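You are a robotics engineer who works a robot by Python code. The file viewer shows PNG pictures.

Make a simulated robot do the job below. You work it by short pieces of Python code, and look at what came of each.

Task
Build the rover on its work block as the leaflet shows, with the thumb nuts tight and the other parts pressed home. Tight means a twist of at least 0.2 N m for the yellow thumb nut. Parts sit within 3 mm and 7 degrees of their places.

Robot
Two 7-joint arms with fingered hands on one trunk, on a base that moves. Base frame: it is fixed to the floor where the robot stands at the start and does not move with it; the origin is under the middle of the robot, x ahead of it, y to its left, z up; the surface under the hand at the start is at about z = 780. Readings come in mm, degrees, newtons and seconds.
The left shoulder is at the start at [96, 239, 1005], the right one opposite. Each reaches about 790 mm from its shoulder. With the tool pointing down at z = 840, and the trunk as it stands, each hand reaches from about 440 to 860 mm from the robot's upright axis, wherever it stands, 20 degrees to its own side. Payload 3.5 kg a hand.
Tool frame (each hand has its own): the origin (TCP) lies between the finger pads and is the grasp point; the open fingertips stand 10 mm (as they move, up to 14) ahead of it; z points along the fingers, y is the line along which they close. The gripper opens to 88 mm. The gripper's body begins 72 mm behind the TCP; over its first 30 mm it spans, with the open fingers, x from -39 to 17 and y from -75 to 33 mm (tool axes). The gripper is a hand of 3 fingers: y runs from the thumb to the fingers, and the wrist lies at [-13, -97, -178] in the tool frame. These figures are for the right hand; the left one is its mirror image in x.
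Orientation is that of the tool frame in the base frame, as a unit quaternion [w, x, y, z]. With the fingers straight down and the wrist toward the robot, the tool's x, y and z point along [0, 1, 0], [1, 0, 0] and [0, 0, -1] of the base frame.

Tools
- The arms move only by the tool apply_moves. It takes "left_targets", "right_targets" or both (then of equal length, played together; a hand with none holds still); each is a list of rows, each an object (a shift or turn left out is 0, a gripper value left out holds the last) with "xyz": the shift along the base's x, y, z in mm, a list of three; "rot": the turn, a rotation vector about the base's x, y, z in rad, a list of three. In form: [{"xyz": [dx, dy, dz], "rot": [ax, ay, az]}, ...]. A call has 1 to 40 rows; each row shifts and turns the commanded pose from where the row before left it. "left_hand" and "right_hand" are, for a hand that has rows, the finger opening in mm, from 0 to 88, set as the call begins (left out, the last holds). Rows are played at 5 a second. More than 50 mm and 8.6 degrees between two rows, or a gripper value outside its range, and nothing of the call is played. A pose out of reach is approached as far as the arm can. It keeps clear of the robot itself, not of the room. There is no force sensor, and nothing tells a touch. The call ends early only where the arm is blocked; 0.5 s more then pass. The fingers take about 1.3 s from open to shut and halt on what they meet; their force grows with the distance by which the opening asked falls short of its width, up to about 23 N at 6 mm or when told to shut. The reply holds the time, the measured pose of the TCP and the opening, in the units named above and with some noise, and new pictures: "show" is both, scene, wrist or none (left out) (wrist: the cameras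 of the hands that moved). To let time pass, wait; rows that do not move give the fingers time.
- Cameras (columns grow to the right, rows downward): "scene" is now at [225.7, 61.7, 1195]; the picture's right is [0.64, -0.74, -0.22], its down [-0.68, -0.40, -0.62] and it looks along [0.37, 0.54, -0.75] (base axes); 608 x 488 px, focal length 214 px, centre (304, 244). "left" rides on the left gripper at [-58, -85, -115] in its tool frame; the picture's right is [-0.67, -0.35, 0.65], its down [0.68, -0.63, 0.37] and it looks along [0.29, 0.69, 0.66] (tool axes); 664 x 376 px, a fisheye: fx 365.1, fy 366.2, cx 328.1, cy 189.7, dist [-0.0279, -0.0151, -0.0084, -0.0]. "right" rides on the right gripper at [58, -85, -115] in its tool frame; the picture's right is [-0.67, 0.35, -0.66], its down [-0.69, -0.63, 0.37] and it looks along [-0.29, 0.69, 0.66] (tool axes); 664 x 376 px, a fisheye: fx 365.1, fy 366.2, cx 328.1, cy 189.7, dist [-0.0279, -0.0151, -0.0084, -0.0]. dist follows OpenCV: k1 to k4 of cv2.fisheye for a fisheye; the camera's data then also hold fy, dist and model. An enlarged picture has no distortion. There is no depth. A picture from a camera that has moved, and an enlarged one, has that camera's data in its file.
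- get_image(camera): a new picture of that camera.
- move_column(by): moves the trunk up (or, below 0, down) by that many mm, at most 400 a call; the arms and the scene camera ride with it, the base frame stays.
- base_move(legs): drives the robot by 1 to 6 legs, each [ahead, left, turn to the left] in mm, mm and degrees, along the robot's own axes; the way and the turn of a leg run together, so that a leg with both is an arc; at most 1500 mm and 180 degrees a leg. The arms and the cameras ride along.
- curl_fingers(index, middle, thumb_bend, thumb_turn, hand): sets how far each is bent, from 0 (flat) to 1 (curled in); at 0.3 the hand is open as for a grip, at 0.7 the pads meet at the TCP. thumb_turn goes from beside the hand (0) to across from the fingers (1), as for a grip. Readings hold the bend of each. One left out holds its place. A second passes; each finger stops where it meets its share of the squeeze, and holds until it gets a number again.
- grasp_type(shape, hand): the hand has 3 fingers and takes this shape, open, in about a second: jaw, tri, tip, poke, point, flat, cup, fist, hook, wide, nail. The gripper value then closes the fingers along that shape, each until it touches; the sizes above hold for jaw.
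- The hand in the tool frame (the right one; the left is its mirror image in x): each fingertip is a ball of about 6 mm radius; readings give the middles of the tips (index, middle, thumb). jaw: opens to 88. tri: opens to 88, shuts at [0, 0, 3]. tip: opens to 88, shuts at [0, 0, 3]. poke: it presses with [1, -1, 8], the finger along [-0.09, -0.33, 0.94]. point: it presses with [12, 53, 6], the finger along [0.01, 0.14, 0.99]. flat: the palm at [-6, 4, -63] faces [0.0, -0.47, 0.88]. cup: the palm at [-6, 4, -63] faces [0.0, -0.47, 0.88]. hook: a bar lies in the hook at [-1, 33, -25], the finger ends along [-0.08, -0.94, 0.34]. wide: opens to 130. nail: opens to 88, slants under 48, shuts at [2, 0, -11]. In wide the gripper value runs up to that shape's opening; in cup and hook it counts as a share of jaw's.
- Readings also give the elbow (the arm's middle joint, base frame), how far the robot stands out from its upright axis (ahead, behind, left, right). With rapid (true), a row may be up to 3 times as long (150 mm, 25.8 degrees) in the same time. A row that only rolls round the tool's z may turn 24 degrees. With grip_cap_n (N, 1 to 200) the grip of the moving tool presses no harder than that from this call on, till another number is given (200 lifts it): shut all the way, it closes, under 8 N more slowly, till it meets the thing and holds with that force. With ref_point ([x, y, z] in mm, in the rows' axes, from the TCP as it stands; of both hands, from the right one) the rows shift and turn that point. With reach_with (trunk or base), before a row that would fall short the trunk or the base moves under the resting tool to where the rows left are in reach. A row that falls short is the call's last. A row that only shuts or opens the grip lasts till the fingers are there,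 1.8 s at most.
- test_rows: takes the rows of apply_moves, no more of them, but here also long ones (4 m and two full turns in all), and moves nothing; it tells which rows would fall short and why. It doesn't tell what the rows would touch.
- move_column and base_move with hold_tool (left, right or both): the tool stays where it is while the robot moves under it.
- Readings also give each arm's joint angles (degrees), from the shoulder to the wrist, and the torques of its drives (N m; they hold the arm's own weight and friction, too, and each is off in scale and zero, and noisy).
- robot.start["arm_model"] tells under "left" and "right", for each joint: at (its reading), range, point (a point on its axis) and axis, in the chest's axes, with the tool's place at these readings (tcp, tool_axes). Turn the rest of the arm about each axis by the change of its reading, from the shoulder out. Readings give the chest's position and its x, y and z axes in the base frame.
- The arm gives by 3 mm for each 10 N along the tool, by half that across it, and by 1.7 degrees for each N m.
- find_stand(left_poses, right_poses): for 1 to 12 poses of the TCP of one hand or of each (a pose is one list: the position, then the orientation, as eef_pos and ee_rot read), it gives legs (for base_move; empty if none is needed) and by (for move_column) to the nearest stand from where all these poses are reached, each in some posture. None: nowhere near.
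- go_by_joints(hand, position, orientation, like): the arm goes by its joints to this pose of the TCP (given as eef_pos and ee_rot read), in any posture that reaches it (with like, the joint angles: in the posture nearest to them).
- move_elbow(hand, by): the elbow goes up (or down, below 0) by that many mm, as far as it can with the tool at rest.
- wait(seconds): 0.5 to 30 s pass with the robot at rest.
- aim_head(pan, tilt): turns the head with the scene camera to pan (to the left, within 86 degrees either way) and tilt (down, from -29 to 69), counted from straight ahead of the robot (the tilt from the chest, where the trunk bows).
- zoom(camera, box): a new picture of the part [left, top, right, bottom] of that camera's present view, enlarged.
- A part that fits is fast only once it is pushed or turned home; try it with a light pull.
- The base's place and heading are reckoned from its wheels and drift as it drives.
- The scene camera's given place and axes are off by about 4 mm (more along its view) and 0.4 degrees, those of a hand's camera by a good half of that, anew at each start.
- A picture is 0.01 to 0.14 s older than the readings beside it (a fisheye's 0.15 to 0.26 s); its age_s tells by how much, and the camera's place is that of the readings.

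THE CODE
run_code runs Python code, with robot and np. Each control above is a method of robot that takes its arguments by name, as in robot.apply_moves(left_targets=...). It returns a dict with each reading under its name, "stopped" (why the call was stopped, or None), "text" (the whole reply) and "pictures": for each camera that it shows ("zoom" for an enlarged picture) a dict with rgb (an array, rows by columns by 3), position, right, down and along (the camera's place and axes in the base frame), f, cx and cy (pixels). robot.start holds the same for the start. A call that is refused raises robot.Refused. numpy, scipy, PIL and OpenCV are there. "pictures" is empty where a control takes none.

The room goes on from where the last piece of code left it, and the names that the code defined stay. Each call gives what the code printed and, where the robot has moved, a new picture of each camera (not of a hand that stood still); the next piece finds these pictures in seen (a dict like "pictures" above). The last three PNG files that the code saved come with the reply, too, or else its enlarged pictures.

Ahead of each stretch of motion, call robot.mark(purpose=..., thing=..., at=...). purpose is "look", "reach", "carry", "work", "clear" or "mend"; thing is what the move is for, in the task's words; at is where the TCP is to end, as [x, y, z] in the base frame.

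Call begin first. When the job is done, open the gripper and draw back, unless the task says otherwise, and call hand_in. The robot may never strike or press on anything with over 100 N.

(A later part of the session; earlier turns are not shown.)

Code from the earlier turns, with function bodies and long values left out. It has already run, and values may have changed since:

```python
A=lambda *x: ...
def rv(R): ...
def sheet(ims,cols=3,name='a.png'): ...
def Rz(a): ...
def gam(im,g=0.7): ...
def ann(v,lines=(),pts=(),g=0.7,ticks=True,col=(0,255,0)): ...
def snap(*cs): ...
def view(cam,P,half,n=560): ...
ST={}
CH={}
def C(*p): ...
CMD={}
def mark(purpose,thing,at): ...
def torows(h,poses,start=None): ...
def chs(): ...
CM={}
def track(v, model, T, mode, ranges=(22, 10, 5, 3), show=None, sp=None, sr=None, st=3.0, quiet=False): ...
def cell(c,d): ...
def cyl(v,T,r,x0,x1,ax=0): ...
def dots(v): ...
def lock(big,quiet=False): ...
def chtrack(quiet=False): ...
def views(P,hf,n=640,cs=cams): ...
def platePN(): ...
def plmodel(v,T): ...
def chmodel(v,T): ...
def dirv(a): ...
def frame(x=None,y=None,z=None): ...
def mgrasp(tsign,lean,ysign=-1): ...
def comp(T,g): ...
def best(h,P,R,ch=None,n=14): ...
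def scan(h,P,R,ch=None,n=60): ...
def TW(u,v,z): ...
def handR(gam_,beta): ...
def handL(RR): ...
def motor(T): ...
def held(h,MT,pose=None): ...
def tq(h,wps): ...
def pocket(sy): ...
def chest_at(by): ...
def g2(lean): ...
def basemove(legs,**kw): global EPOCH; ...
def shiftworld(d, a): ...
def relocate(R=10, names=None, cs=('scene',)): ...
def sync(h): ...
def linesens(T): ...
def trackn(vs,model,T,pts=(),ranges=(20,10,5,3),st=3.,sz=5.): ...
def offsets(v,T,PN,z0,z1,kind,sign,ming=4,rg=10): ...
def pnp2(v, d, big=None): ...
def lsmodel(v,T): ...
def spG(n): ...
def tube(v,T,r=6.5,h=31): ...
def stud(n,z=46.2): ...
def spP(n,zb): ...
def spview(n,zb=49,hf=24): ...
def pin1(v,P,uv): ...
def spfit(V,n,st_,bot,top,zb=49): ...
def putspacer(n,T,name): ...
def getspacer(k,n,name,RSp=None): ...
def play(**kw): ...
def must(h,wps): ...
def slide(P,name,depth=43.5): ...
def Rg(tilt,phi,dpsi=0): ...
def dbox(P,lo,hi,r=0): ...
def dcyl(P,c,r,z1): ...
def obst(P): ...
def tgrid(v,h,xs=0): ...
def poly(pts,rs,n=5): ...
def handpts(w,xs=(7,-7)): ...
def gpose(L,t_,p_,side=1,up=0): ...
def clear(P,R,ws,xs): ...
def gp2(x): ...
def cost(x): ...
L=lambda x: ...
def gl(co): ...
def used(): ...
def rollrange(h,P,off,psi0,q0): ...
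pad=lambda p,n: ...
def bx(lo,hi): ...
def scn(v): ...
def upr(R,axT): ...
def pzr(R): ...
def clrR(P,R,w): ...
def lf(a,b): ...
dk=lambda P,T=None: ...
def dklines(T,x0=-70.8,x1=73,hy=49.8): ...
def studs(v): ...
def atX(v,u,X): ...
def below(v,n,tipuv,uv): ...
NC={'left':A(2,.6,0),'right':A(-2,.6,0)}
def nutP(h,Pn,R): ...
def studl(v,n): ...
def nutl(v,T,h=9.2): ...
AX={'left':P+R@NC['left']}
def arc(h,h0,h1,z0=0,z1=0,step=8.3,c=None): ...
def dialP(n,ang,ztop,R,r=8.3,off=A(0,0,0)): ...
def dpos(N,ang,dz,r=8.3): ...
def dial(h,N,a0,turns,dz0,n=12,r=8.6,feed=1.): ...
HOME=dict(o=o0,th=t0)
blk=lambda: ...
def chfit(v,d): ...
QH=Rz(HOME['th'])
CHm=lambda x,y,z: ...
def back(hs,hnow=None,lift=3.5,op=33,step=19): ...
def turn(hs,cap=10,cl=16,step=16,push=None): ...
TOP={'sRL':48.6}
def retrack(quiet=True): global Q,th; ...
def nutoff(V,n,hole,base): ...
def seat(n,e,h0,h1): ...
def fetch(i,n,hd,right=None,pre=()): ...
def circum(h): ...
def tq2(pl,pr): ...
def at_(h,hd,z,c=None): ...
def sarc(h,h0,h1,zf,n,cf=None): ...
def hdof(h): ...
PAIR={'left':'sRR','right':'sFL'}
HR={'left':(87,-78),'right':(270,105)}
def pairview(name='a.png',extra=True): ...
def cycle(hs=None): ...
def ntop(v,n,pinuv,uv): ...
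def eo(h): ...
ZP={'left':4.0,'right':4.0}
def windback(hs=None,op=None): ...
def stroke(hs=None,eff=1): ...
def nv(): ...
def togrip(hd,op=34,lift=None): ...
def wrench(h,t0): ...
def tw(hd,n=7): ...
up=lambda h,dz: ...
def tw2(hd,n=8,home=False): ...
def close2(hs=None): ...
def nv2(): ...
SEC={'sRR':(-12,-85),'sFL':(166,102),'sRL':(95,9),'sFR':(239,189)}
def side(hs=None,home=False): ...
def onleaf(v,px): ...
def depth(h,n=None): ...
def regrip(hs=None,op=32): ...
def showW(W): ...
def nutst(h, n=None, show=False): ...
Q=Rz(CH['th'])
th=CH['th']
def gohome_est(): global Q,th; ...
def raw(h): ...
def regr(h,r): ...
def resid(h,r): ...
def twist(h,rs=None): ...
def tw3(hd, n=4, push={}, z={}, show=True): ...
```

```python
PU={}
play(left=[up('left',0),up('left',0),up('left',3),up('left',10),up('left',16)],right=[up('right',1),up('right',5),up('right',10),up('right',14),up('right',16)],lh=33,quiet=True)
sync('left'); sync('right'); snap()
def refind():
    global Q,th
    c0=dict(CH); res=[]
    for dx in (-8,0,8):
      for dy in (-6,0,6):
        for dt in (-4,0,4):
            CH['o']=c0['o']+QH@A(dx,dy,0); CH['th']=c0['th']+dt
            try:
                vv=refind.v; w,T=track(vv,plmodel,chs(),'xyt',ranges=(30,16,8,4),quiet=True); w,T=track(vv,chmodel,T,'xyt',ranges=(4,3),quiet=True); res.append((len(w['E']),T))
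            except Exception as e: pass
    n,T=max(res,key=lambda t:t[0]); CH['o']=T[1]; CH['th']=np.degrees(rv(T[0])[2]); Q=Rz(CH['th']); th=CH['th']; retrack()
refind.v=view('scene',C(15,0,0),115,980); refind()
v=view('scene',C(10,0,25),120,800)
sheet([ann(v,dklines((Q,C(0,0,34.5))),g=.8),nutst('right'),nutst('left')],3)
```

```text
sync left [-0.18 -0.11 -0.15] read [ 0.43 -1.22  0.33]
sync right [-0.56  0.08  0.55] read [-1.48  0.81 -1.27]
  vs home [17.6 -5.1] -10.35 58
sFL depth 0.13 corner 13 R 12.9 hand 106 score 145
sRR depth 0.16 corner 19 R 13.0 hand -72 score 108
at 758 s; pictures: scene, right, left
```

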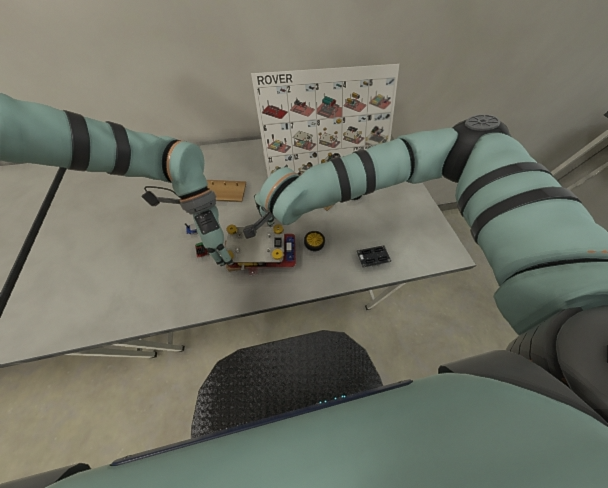

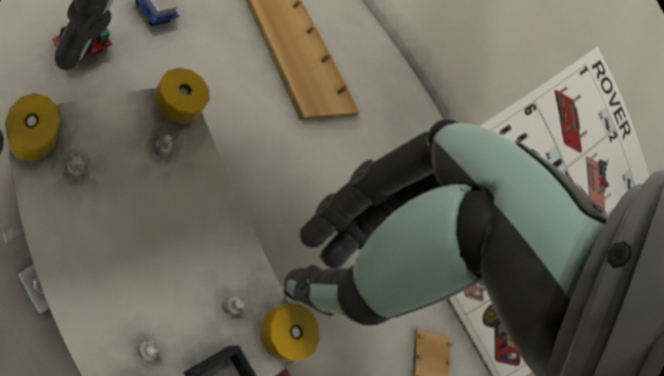

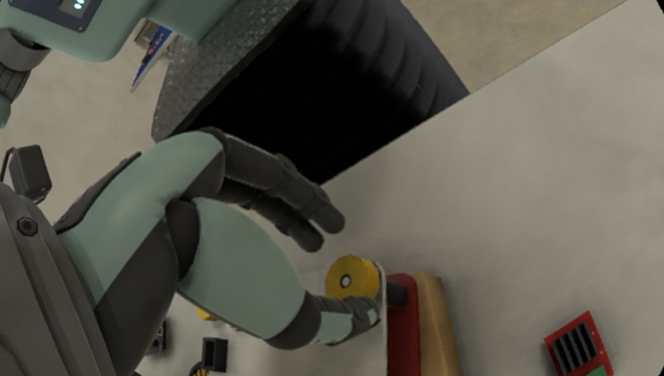

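```python
dth=CH['th']-HOME['th']
cl={h:CMD[h][0]-(at_(h,hdof(h),50)[0]-AX[h]) for h in PAIR}
PAIR={'left':'sRL','right':'sFR'}; NC['right']=A(-1.5,-.4,0); ZG={'left':46.,'right':47.5}
mark('reach','thumb nuts',stud('sFR',47))
kw={}
for h in PAIR:
    AX[h]=stud(PAIR[h],0); a=SEC[PAIR[h]][0]+dth-(3 if h=='left' else 0); c0=cl[h]
    kw[h]=sarc(h,hdof(h),a,lambda t:62+8*np.sin(np.pi*t),16,cf=lambda t:c0+(AX[h]-c0)*t)+[at_(h,a,60)]*2
print(tq2(kw['left'],kw['right']) if 0 else '')
n=len(kw['left']); t=robot.test_rows(left_targets=torows('left',kw['left']),right_targets=torows('right',kw['right']))['text']; print(t[:300])
assert t.startswith('every row') or 'every row' in t
play(**kw,lh=34,rh=33,rapid=True,quiet=True); snap(); retrack()
sheet([nutst('left'),nutst('right')],2)
```

```text
every row is in reach
left fingertips at the last pose, as now bent (base frame): [[338.0, 671.0, 868.0], [335.0, 685.0, 868.0], [292.0, 668.0, 869.0]]
right fingertips at the last pose, as now bent (base frame): [[249.0, 546.0, 868.0], [254.0, 559.0, 868.0], [272.0, 542.0, 868.0]]
  vs home [17.5 -5. ] -10.33 47
sRL depth 2.05 corner 25 R 13.1 hand 82 score 126
sFR depth 3.44 corner 28 R 13.3 hand 229 score 65
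at 762 s; pictures: scene, right, left, a.png
```

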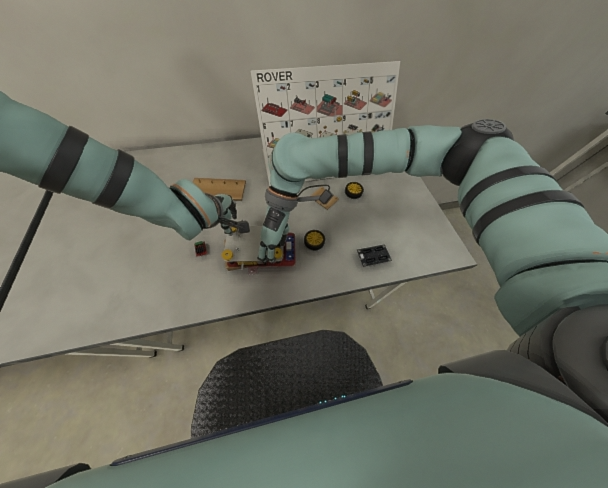

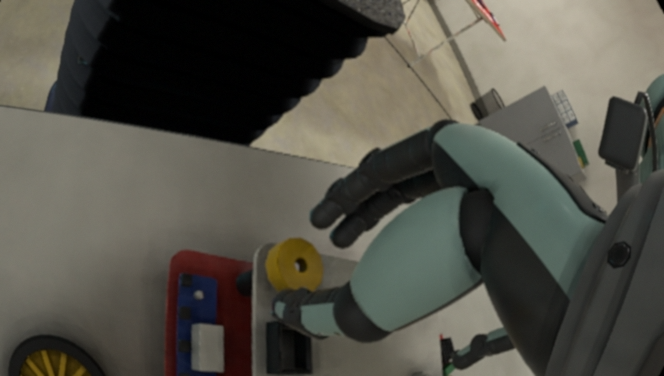

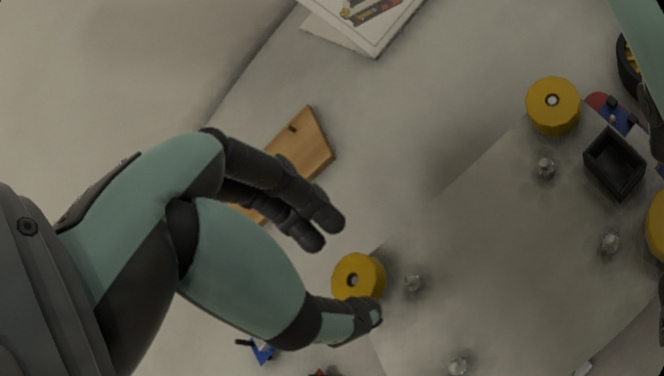

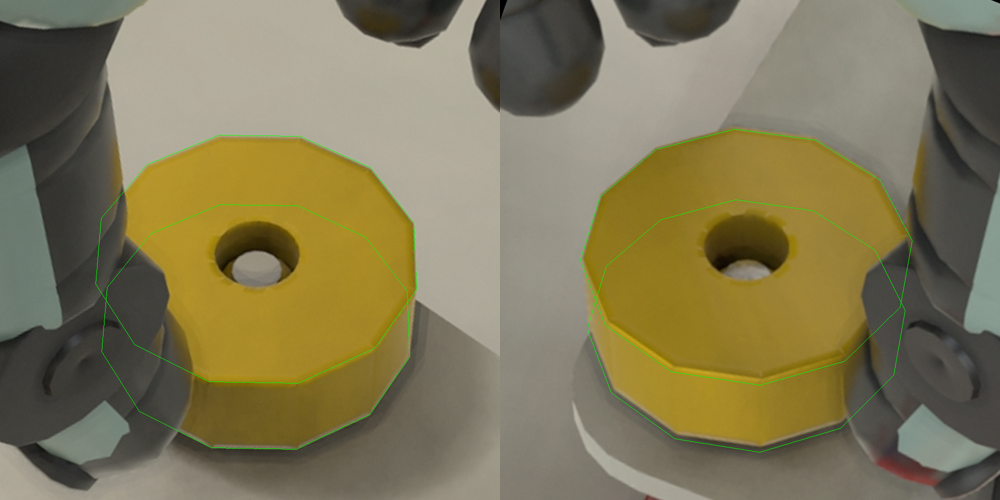

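```python
def tw2(hd,n=8,home=False):
    kw={}
    for h,b in hd.items():
        c0=AX[h].copy(); c1=CHm(*CM[PAIR[h]][:2],0) if home else c0
        kw[h]=sarc(h,hdof(h),b,lambda t:ZG[h],n,cf=lambda t:c0+(c1-c0)*min(1,t*1.5))+[at_(h,b,ZG[h],c1)]*2; AX[h]=c1
    play(**kw,quiet=True)
    for h in hd: x=twist(h); print(h,'F',x[:3].round(1),'Mz %.2f'%x[5],ST[h+'_fingertips'])
kw={}
for h in PAIR: AX[h]=stud(PAIR[h],0); kw[h]=[at_(h,hdof(h),z_) for z_ in (55,50,ZG[h],ZG[h])]
play(**kw,lh=32,rh=31,quiet=True); close2()
mark('work','thumb nuts',CHm(58.7,-36.7,47))
tw2({'left':9,'right':190},n=11,home=True); snap(); gohome_est()
sheet([nutst('left'),nutst('right')],2)
```

```text
left [[-5.8, 12.4, 3.6], [8.8, 17.0, 3.2], [-0.4, -13.1, 1.5]] [-0.2, -0.29, 0.04]
right [[5.6, 13.0, 2.5], [-9.8, 14.0, 3.2], [-0.3, -15.2, 2.1]] [0.36, 0.24, 0.02]
left F [-1.7  1.4 -1.6] Mz -0.04 [[-6.9, 11.2, 1.0], [9.4, 15.0, 2.4], [-0.4, -13.1, 1.5]]
right F [-0.4  1.7 -0.9] Mz -0.06 [[5.4, 12.1, 2.7], [-9.8, 14.0, 3.2], [-0.3, -15.2, 2.1]]
  vs home [1.5 3.6] -0.99 41
sRL depth 1.81 corner 5 R 12.8 hand 9 score 43
sFR depth 3.23 corner 9 R 13.3 hand 190 score 30
at 768 s; pictures: scene, right, left, a.png
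```

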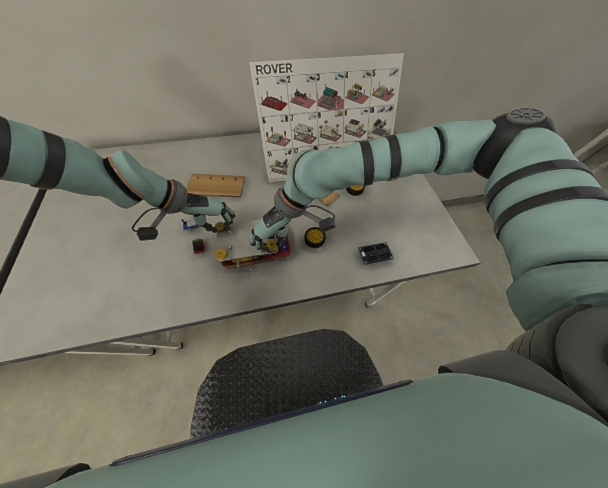

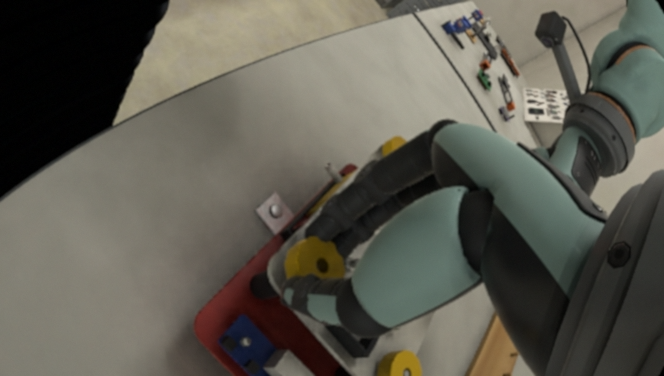

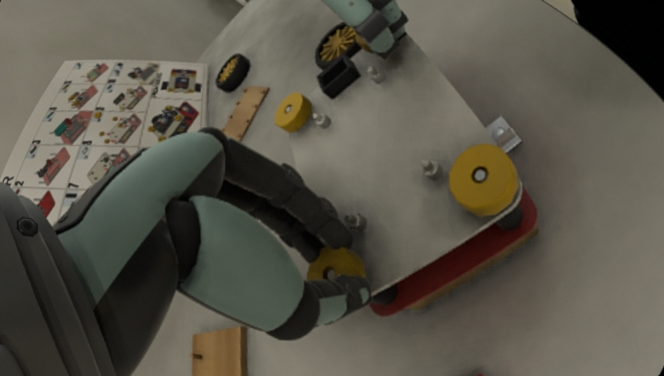

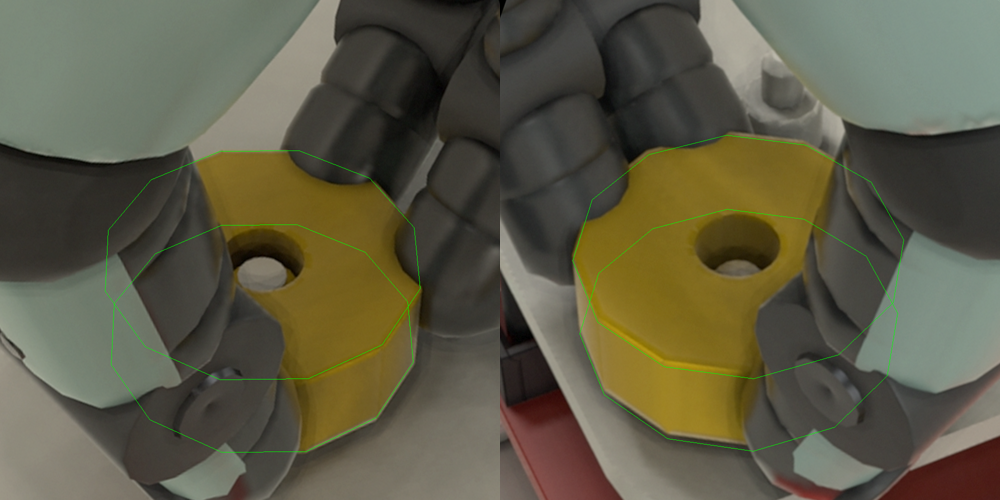

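```python
TOP['sRL']=48.0; TOP['sFR']=49.5; ZMIN=46.55
kw={h:[up(h,0),up(h,4),up(h,10),up(h,13)] for h in PAIR}
play(**kw,lh=26,rh=26,quiet=True); sync('left'); sync('right'); snap(); retrack()
NC={'left':A(2.1,-.3,0),'right':A(-2.1,-.3,0)}
def windback(hs=None,op=None,lifted=False):
    kw={}
    for h in hs or PAIR:
        n=PAIR[h]; AX[h]=stud(n,0); zt=TOP[n]; P,R=CMD[h]; a,b=HR[h]; k=max(5,int(abs(a-hdof(h))/16)+2)
        kw[h]=([] if lifted else [(A(*P[:2],CH['o'][2]+zt+10),R)])+sarc(h,hdof(h),a,lambda t:zt+11.5,k)+[at_(h,a,zt+9),at_(h,a,zt+6),at_(h,a,zt+ZP[h])]
        if op: kw[h[0]+'h']=op
    m=max(len(kw[h]) for h in hs or PAIR)
    play(**kw,rapid=True,quiet=True)
def rimst(hs=None):
    hs=hs or list(PAIR)
    for h in hs: x=twist(h); print(h,'F',x[:3].round(1),ST[h+'_fingertips'])
    stroke(hs)
    for h in hs: x=twist(h); print(h,'F',x[:3].round(1),'Mz %.2f'%x[5])
    snap(); retrack()
windback(op=13,lifted=True); snap(); I0=[ann(v,g=.8,ticks=False).resize((500,500)) for v in nv()]
rimst()
sheet(I0+[nutst('left'),nutst('right')],2)
```

```text
sync left [ 0.1   0.02 -0.05] read [-0.52 -1.1   1.03]
sync right [ 0.66  0.18 -0.19] read [0.45 0.28 0.07]
  vs home [1.5 3.5] -0.98 50
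left F [-0.4 -3.4  4.5] [[-5.4, 12.7, 3.6], [8.9, 12.2, 3.4], [0.2, -12.6, 3.1]]
right F [-2.6 -2.4  7.1] [[4.7, 12.9, 3.1], [-9.1, 11.1, 2.3], [-0.5, -13.0, 3.0]]
left F [-3.2 -2.5  3.7] Mz 0.03
right F [0.2 0.2 4.4] Mz 0.04
  vs home [1.7 3.4] -1.08 18
sRL depth 1.51 corner 24 R 13.0 hand -78 score 80
sFR depth 3.41 corner 22 R 13.3 hand 103 score 60
at 777 s; pictures: scene, right, left, a.png
```

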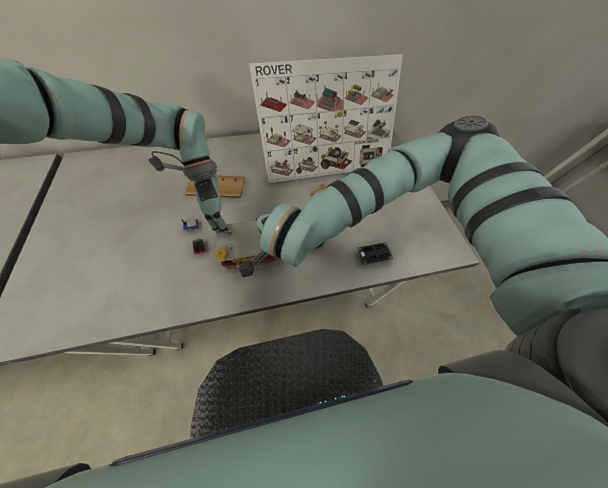

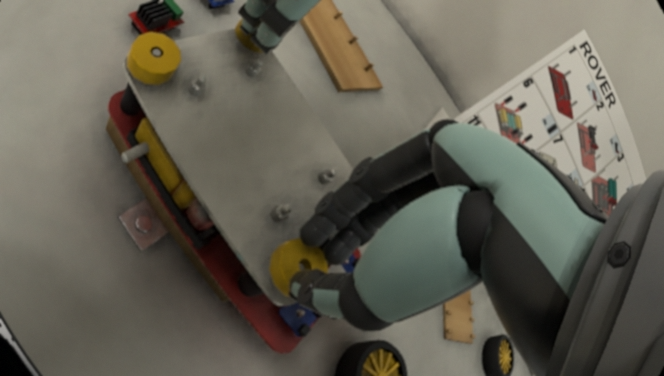

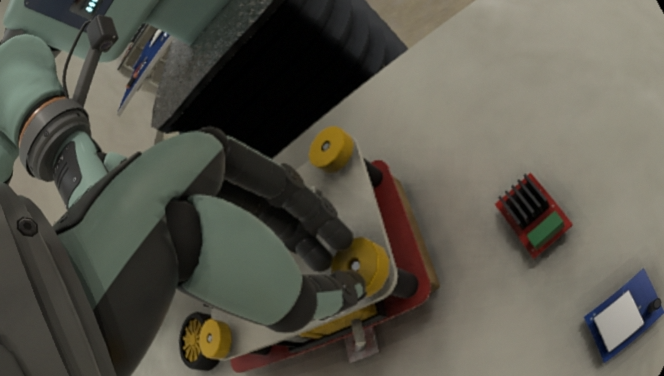

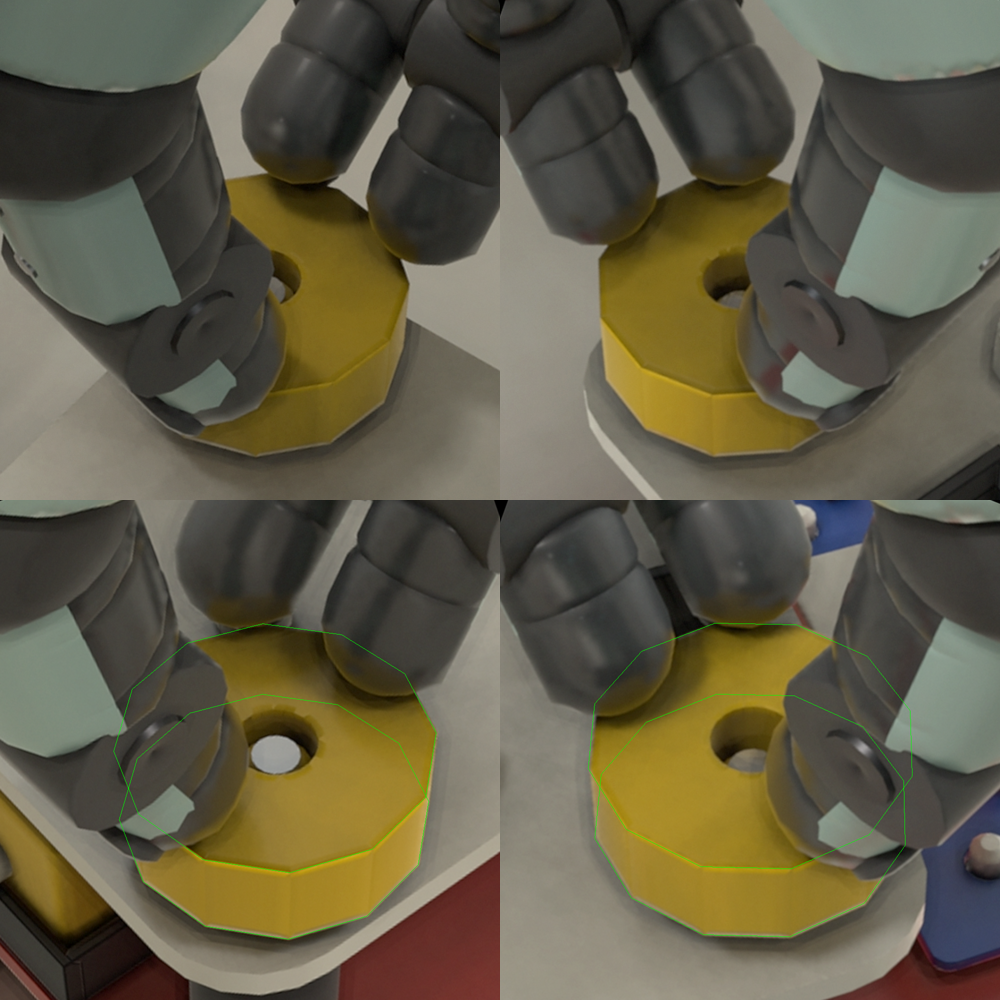

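```python
ZP={'left':1.6,'right':2.2}; TOP['sRL']=47.7; TOP['sFR']=49.1
def holev(h):
    return gam(view(h,stud(PAIR[h],TOP[PAIR[h]]),7,500)['rgb'],.6)
def rimcycle(hs=None):
    for h in hs or PAIR: sync(h)
    windback(hs); rimst(hs)
rimcycle()
sheet([holev('left'),holev('right'),nutst('left'),nutst('right')],2)
```

```text
sync left [0.07 0.05 0.71] read [-0.02 -1.33  1.83]
sync right [-0.57 -0.11  0.27] read [ 0.65 -0.94  1.47]
left F [-0.9 -3.3  8.3] [[-5.1, 12.0, 3.2], [9.2, 11.2, 1.4], [-0.4, -14.1, 3.4]]
right F [-0.6 -2.  10. ] [[4.6, 13.4, 3.2], [-9.5, 10.6, 1.6], [0.6, -12.6, 1.5]]
left F [ 2.8 -0.4  8.2] Mz 0.05
right F [-3.7  2.1 13.5] Mz 0.10
  vs home [1.2 4.1] -1.2 15
sRL depth 1.01 corner 26 R 12.9 hand -78 score 65
sFR depth 3.04 corner 2 R 13.0 hand 103 score 48
at 786 s; pictures: scene, a.png
```

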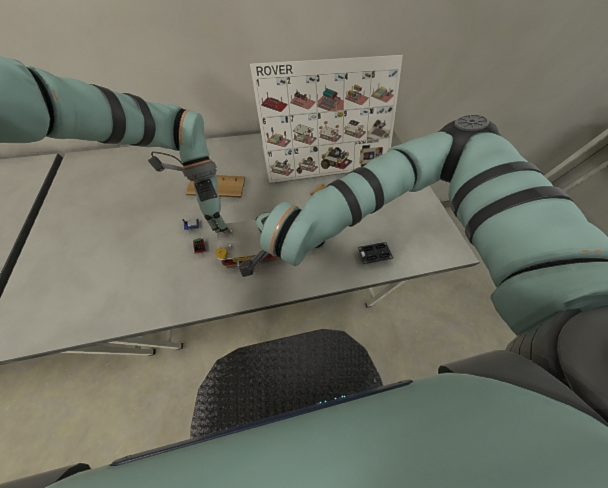

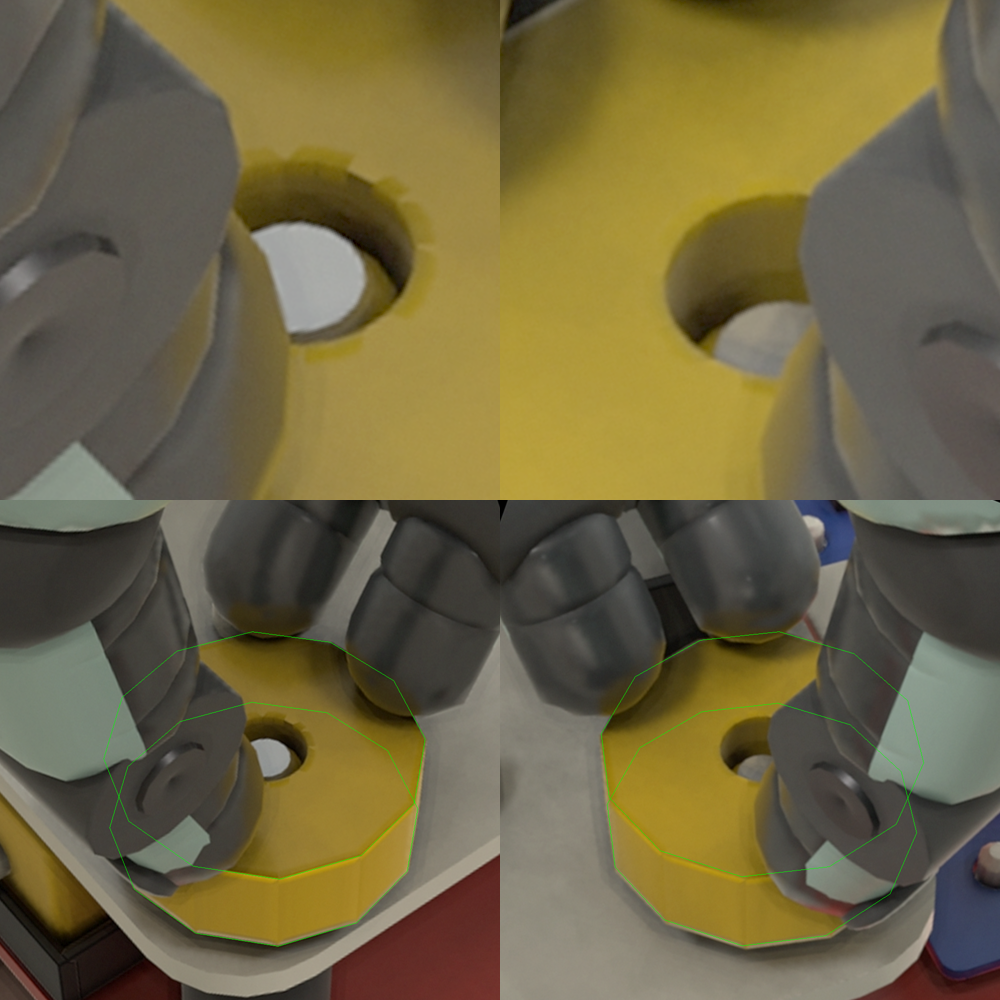

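```python
TOP['sRL']=47.25; TOP['sFR']=49.2; ZP={'left':1.3,'right':2.0}
rimcycle(); nutst('left'); nutst('right')
rimcycle()
sheet([holev('left'),holev('right'),nutst('left'),nutst('right')],2)
```

```text
sync left [ 0.23 -0.03  0.74] read [-3.22 -1.41  2.9 ]
sync right [-0.11  0.47  0.9 ] read [-1.12 -0.23  4.63]
left F [ 0.1 -3.9 10.7] [[-5.8, 12.9, 4.1], [11.0, 12.0, 1.6], [-0.1, -14.0, 2.0]]
right F [ 1.1 -2.8 11.8] [[4.6, 13.4, 3.2], [-8.8, 12.0, 2.5], [-0.1, -14.1, 3.0]]
left F [ 2.2 -2.5  9.1] Mz 0.10
right F [ 2.6 -0.8  9.7] Mz 0.10
  vs home [1.4 4.5] -1.46 16
sRL depth 0.60 corner 2 R 13.0 hand -78 score 78
sFR depth 2.53 corner 14 R 13.0 hand 103 score 62
sync left [ 0.34 -0.21  0.36] read [ 0.76 -3.15  5.43]
sync right [ 0.13 -0.42  0.3 ] read [ 0.6  -0.64  3.63]
left F [ 0.3 -3.4  8.8] [[-4.6, 11.3, 2.9], [9.3, 11.2, 2.1], [-0.2, -13.7, 3.4]]
right F [-0.1 -1.7  9.6] [[4.0, 12.3, 2.8], [-8.9, 13.2, 3.6], [-0.5, -13.6, 1.7]]
left F [ 4.4 -1.5 10.8] Mz 0.19
right F [ 3.9 -0.2 11.5] Mz 0.07
  vs home [1.6 4.4] -1.63 14
sRL depth 0.31 corner 27 R 13.0 hand -78 score 67
sFR depth 2.12 corner 15 R 13.1 hand 103 score 64
at 803 s; pictures: scene, a.png
```

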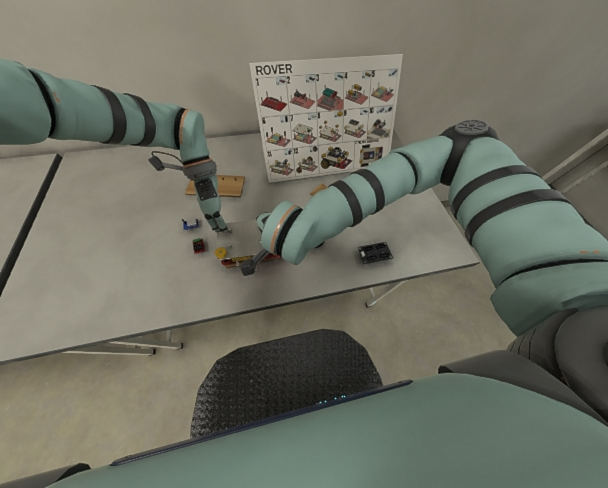

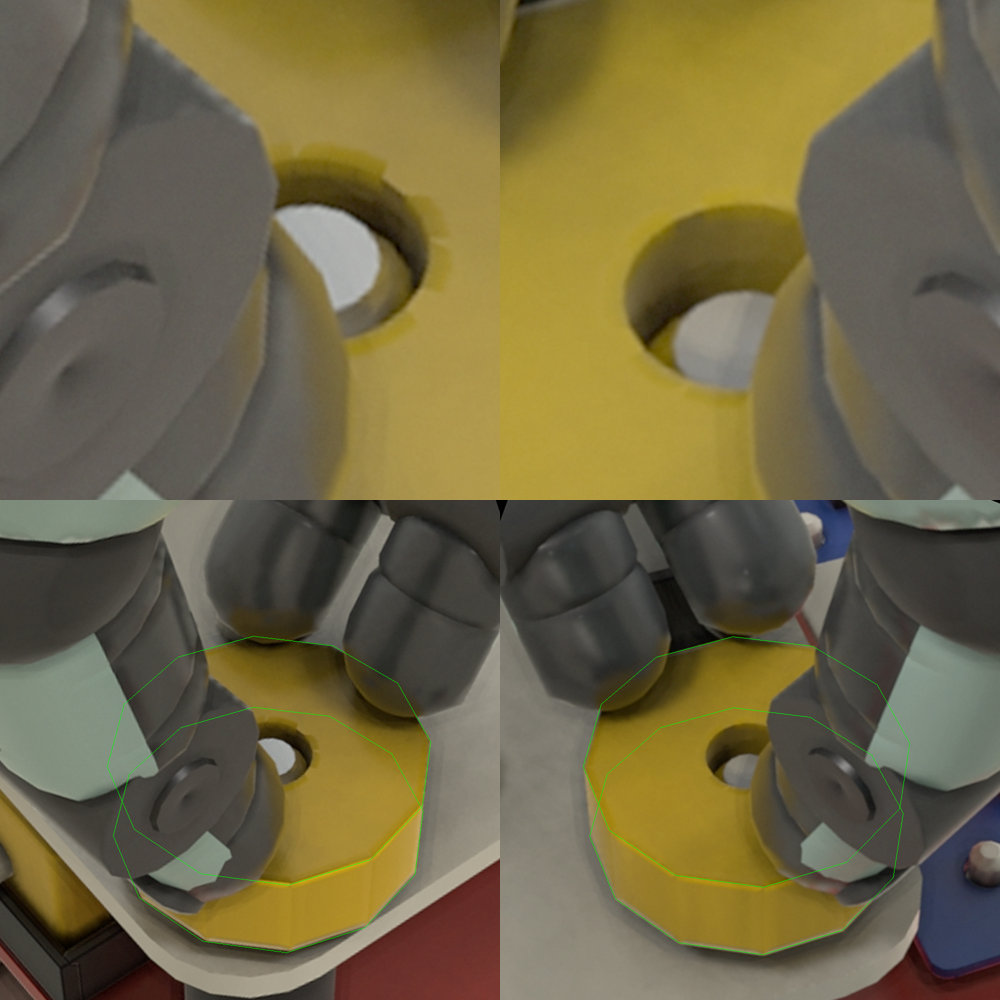

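```python
TOP['sFR']=48.3; TOP['sRL']=46.5; sync('left'); sync('right'); NC['left']=A(2.6,-.4,0); ZG['left']=45
def rimback_rows(h,a=None):
    n=PAIR[h]; AX[h]=stud(n,0); zt=TOP[n]; P,R=CMD[h]; a=HR[h][0] if a is None else a; k=max(5,int(abs(a-hdof(h))/16)+2)
    return [(A(*P[:2],CH['o'][2]+zt+10),R)]+sarc(h,hdof(h),a,lambda t:zt+11.5,k)+[at_(h,a,zt+9),at_(h,a,zt+6),at_(h,a,zt+ZP[h])]
def rim_rows(h,b,n):
    zt=TOP[PAIR[h]]; dz=abs(hdof(h)-b)/360; TOP[PAIR[h]]=max(ZMIN,zt-dz); return sarc(h,hdof(h),b,lambda t:zt+ZP[h]-dz*t,n)
h='left'; AX[h]=stud('sRL',0); P,R=CMD[h]
rl=[(A(*P[:2],CH['o'][2]+57),R)]+sarc(h,hdof(h),90,lambda t:58,12)+[at_(h,90,z_) for z_ in (53,48,45,45)]
play(left=rl,right=rimback_rows('right'),lh=32,rapid=True,quiet=True); snap(); retrack(); I0=nutst('left')
close2(['left'])
def say():
    for h in PAIR: x=twist(h); print(h,'F',x[:3].round(1),'Mz %.2f'%x[5],ST[h+'_fingertips'])
play(left=sarc('left',90,52,lambda t:45,11),right=rim_rows('right',185,11),quiet=True); say(); snap(); retrack()
sheet([I0,nutst('left'),raw('left')],3)
```

```text
sync left [-0.29 -0.48  0.28] read [-0.33 -1.69  5.17]
sync right [-0.16 -0.3   0.62] read [ 0.4  -1.21  3.97]
  vs home [1.4 4.6] -1.68 56
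sRL depth 0.31 corner 29 R 12.8 hand 90 score 123
left [[-4.2, 13.4, 2.5], [8.9, 15.8, 3.4], [-1.2, -13.8, 1.6]] [-0.08, -0.46, -0.07]
left F [ 5.5 -1.5 -3.7] Mz 0.04 [[-5.7, 7.2, 0.6], [10.6, 16.0, 2.7], [-1.3, -11.2, 1.4]]
right F [ 0.7 -0.1 13.8] Mz 0.10 [[4.6, 13.1, 3.0], [-9.5, 14.1, 3.0], [0.9, -14.8, 2.1]]
  vs home [0.3 7.1] -2.66 50
sRL depth 0.38 corner 10 R 12.8 hand 52 score 36
at 810 s; pictures: scene, right, left, a.png
```

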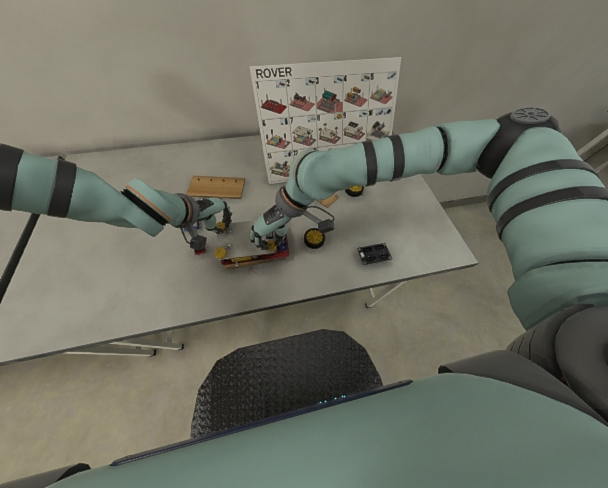

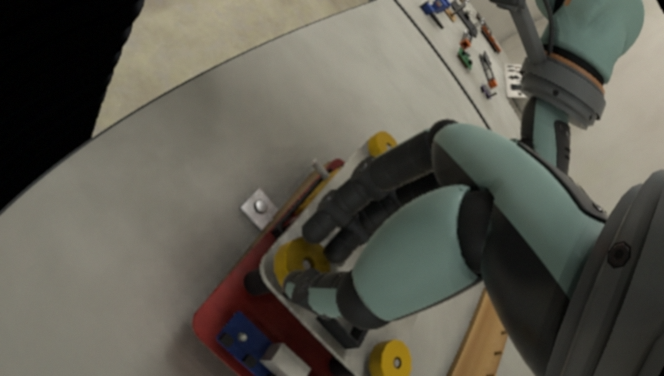

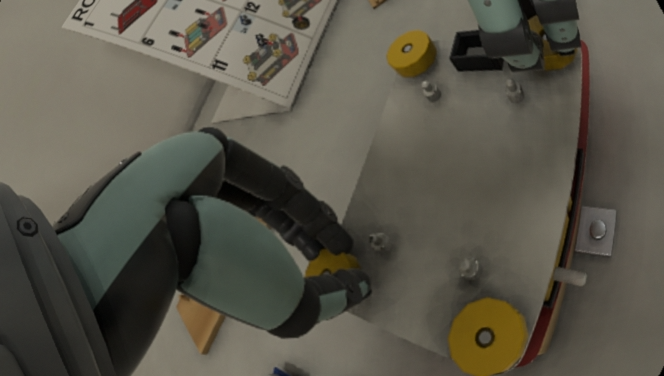

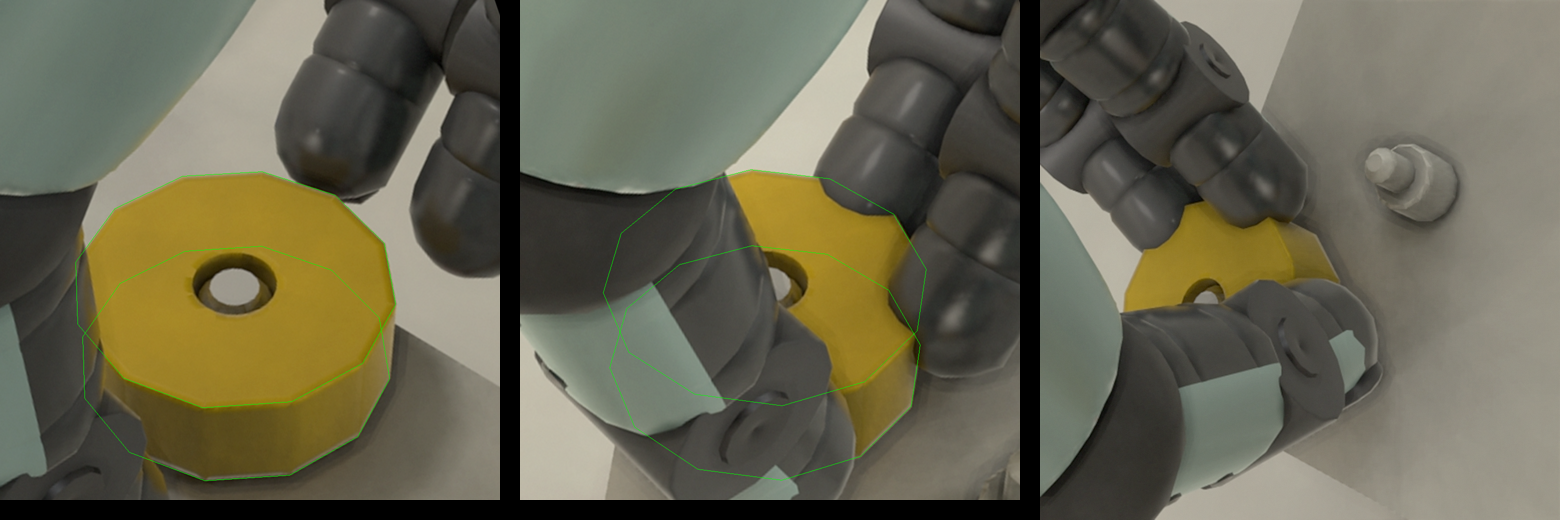

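```python
MNT={'left':(A(-58,-85,-115),A([(-0.67,-0.35,0.65),(0.68,-0.63,0.37),(0.29,0.69,0.66)])),'right':(A(58,-85,-115),A([(-0.67,0.35,-0.66),(-0.69,-0.63,0.37),(-0.29,0.69,0.66)]))}
def pxtool(h,px,z):
    p,M=MNT[h]; U,_,Vt=np.linalg.svd(M); M=U@Vt; a=(A(px)-A(328.1,189.7))/A(365.1,366.2); t=np.linalg.norm(a); t2=t*(1+.0279*t*t); d=M.T@np.r_[a/t*np.sin(t2),np.cos(t2)]
    return p+d*(z-p[2])/d[2]
BOX={'left':(285,195),'right':(265,195)}
def rawxy(h,px,z=-0.5): return pxtool(h,A(BOX[h])+A(px)/4,z)
print('good left',rawxy('left',(200,273)),rawxy('left',(197,277)),'bad',rawxy('left',(163,302)),rawxy('left',(153,293)))
print('good right',rawxy('right',(205,247)),rawxy('right',(213,262)),'bad',rawxy('right',(227,271)),rawxy('right',(230,280)))
play(left=[CMD['left']]*2,lh=30,quiet=True); snap(); retrack(); h='left'; c0=AX[h]; AX[h]=stud('sRL',0)
play(left=sarc(h,52,72,lambda t:45,6,cf=lambda t:c0+(AX[h]-c0)*t)+[at_(h,72,45)]*5,right=rim_rows('right',103,11),lh=33,quiet=True); say(); snap(); retrack()
sheet([raw('left'),nutst('left'),nutst('right')],3)
```

```text
good left [ 4.95  0.04 -0.5 ] [ 5.49 -0.09 -0.5 ] bad [10.6   0.45 -0.5 ] [11.29  2.27 -0.5 ]
good right [-2.01  1.58 -0.5 ] [-3.67  0.82 -0.5 ] bad [-5.67  1.19 -0.5 ] [-6.48  0.56 -0.5 ]
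  vs home [-0.1  7.4] -2.87 52
left F [-0.2  0.1 -0.6] Mz -0.02 [[-4.9, 21.8, 2.7], [8.5, 21.7, 3.2], [0.2, -23.1, 2.6]]
right F [-3.6  2.4 14.2] Mz 0.03 [[4.9, 11.5, 2.8], [-9.1, 12.2, 3.7], [0.9, -14.8, 2.1]]
  vs home [0.3 7.4] -2.76 16
sRL depth 0.27 corner 10 R 12.7 hand 72 score 109
sFR depth 1.64 corner 24 R 12.9 hand 103 score 51
at 815 s; pictures: scene, right, left, a.png
```

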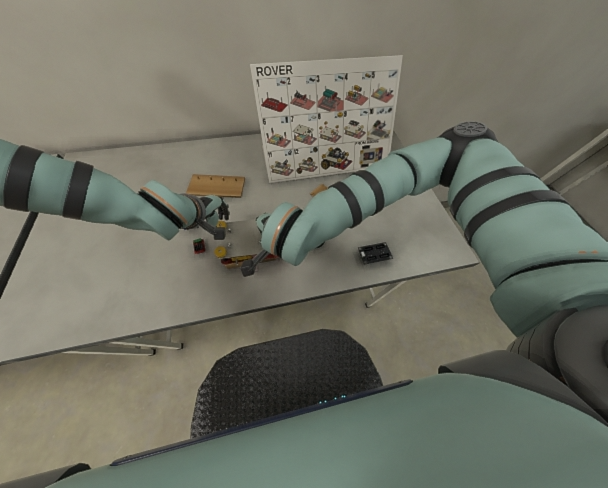

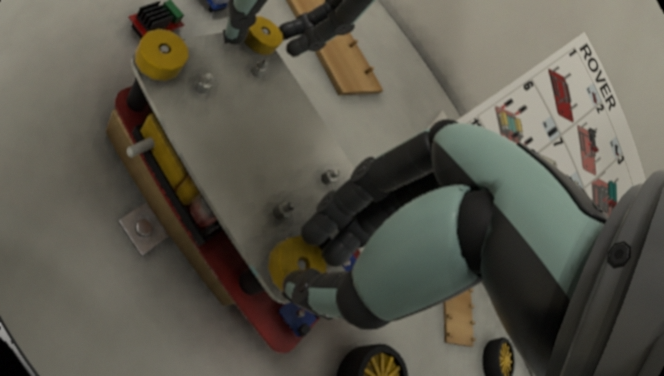

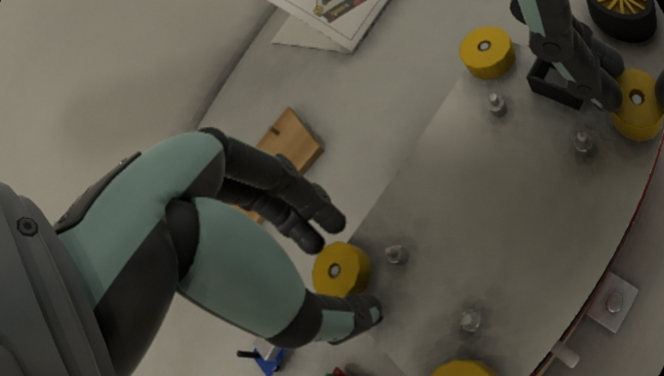

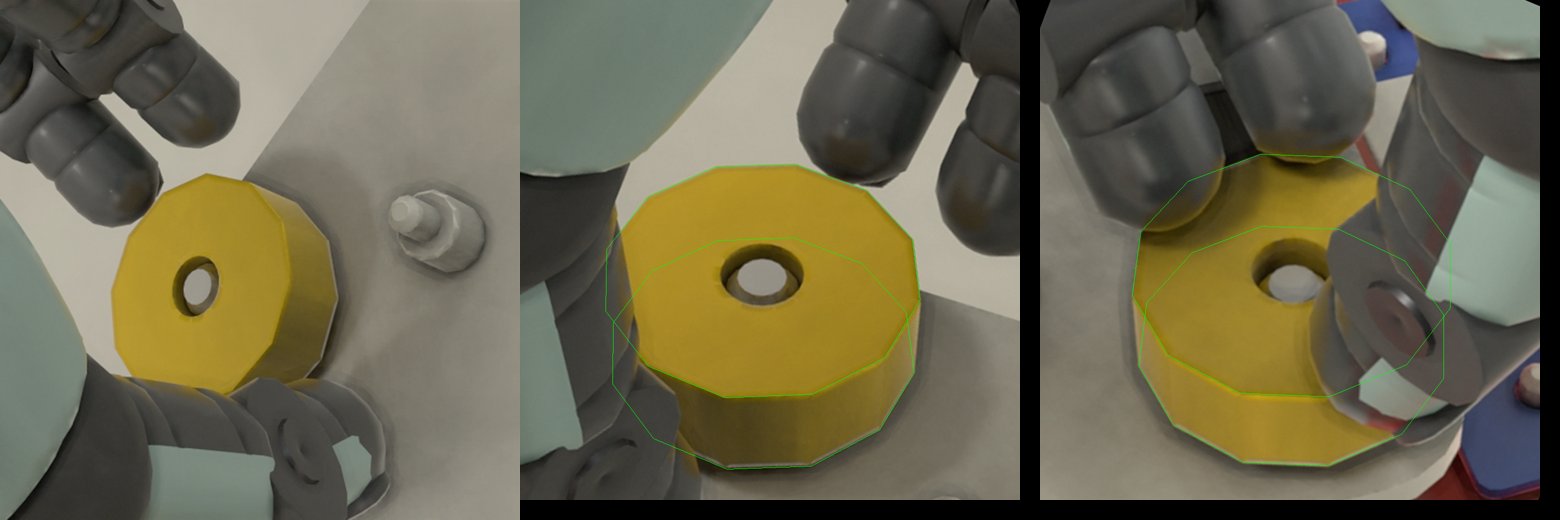

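```python
h='left'; e=rawxy(h,(196,287))-A(3.8,.3,-.5); print(e); AX[h]=AX[h]+CMD[h][1]@A(e[0],e[1],0)
TOP['sFR']=47.85; sync('right')
rr_=rimback_rows('right'); play(left=[at_(h,72,45)],right=rr_,rapid=True,quiet=True); R0_=raw('left'); close2(['left']); R1_=raw('left')
play(left=sarc('left',72,44,lambda t:45,9),right=rim_rows('right',200,9),quiet=True); say(); snap(); retrack()
sheet([R0_,R1_,raw('left'),nutst('left')],2)
```

```text
[ 2.32 -1.29  0.  ]
sync right [ 1.01 -0.33  0.44] read [-0.82  1.61  5.2 ]
left [[-5.2, 12.6, 2.4], [8.8, 13.8, 2.8], [-0.4, -14.9, 1.7]] [-0.29, -0.43, -0.06]
left F [ 1.9 -2.7 -5.8] Mz 0.19 [[-4.8, 14.6, 2.6], [8.8, 13.8, 2.8], [-0.4, -14.9, 1.7]]
right F [-1.3 -1.4 11.3] Mz 0.06 [[4.9, 11.5, 2.8], [-8.9, 13.3, 2.9], [0.8, -12.8, 3.2]]
  vs home [0.6 8.2] -3.22 59
sRL depth 0.32 corner 21 R 12.8 hand 44 score 56
at 823 s; pictures: scene, right, left, a.png
```

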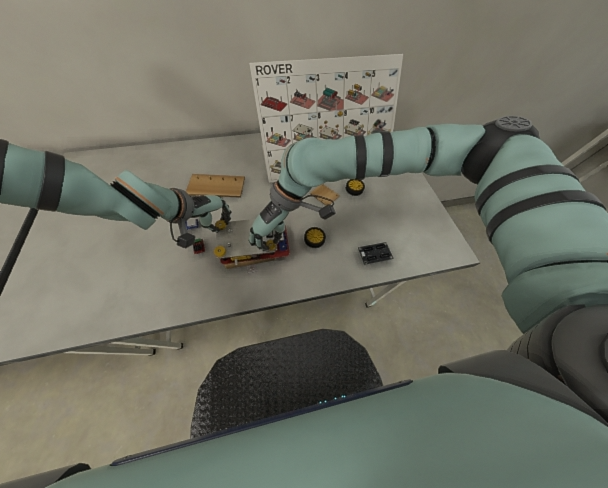

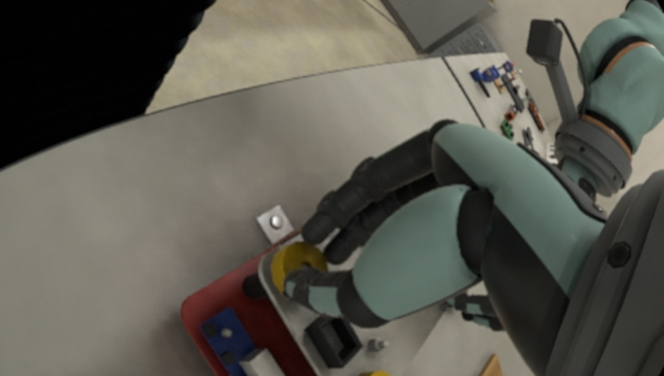

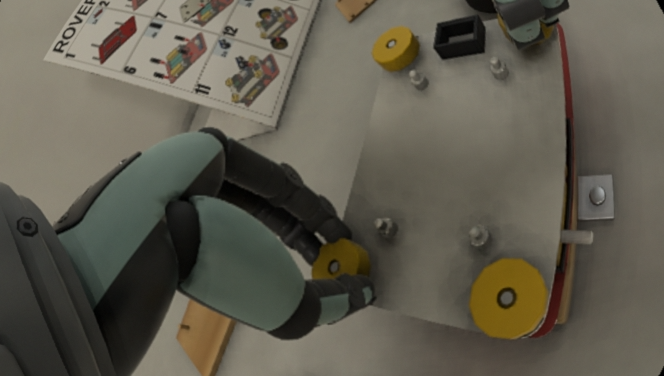

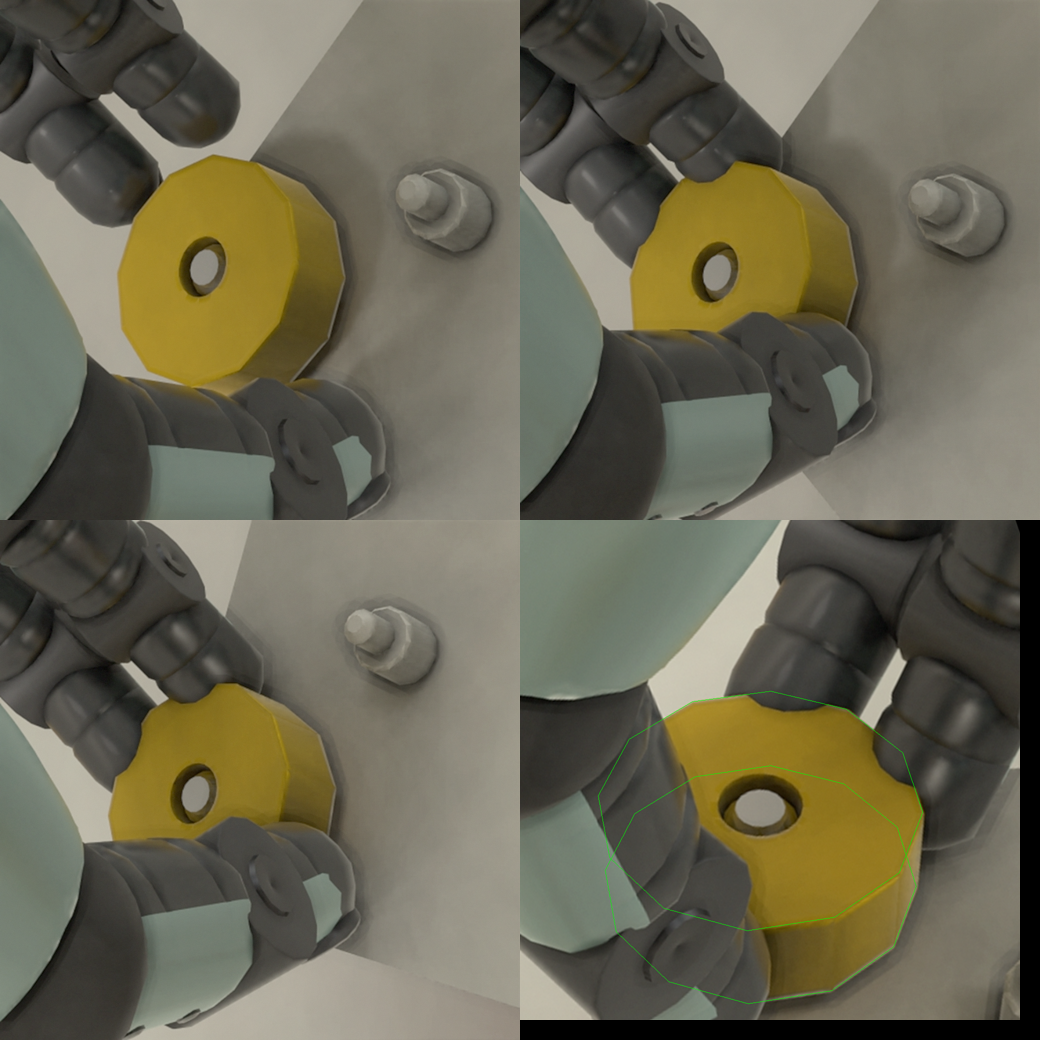

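```python
play(left=sarc('left',44,14,lambda t:45-.7*t,13),right=rim_rows('right',103,13),quiet=True); say(); snap(); retrack()
sheet([raw('left'),nutst('left'),nutst('right')],3)
```

```text
left F [ 0.4 -4.  -3.2] Mz 0.29 [[-4.8, 14.6, 2.6], [8.3, 15.3, 2.4], [-0.4, -14.9, 1.7]]
right F [-2.2 -0.9 14.1] Mz 0.07 [[4.9, 11.5, 2.8], [-9.2, 12.1, 2.4], [0.8, -12.8, 3.2]]
  vs home [0.1 8. ] -2.88 16
sRL depth 0.28 corner 21 R 12.8 hand 14 score 54
sFR depth 1.19 corner 6 R 12.8 hand 103 score 65
at 826 s; pictures: scene, right, left, a.png
```

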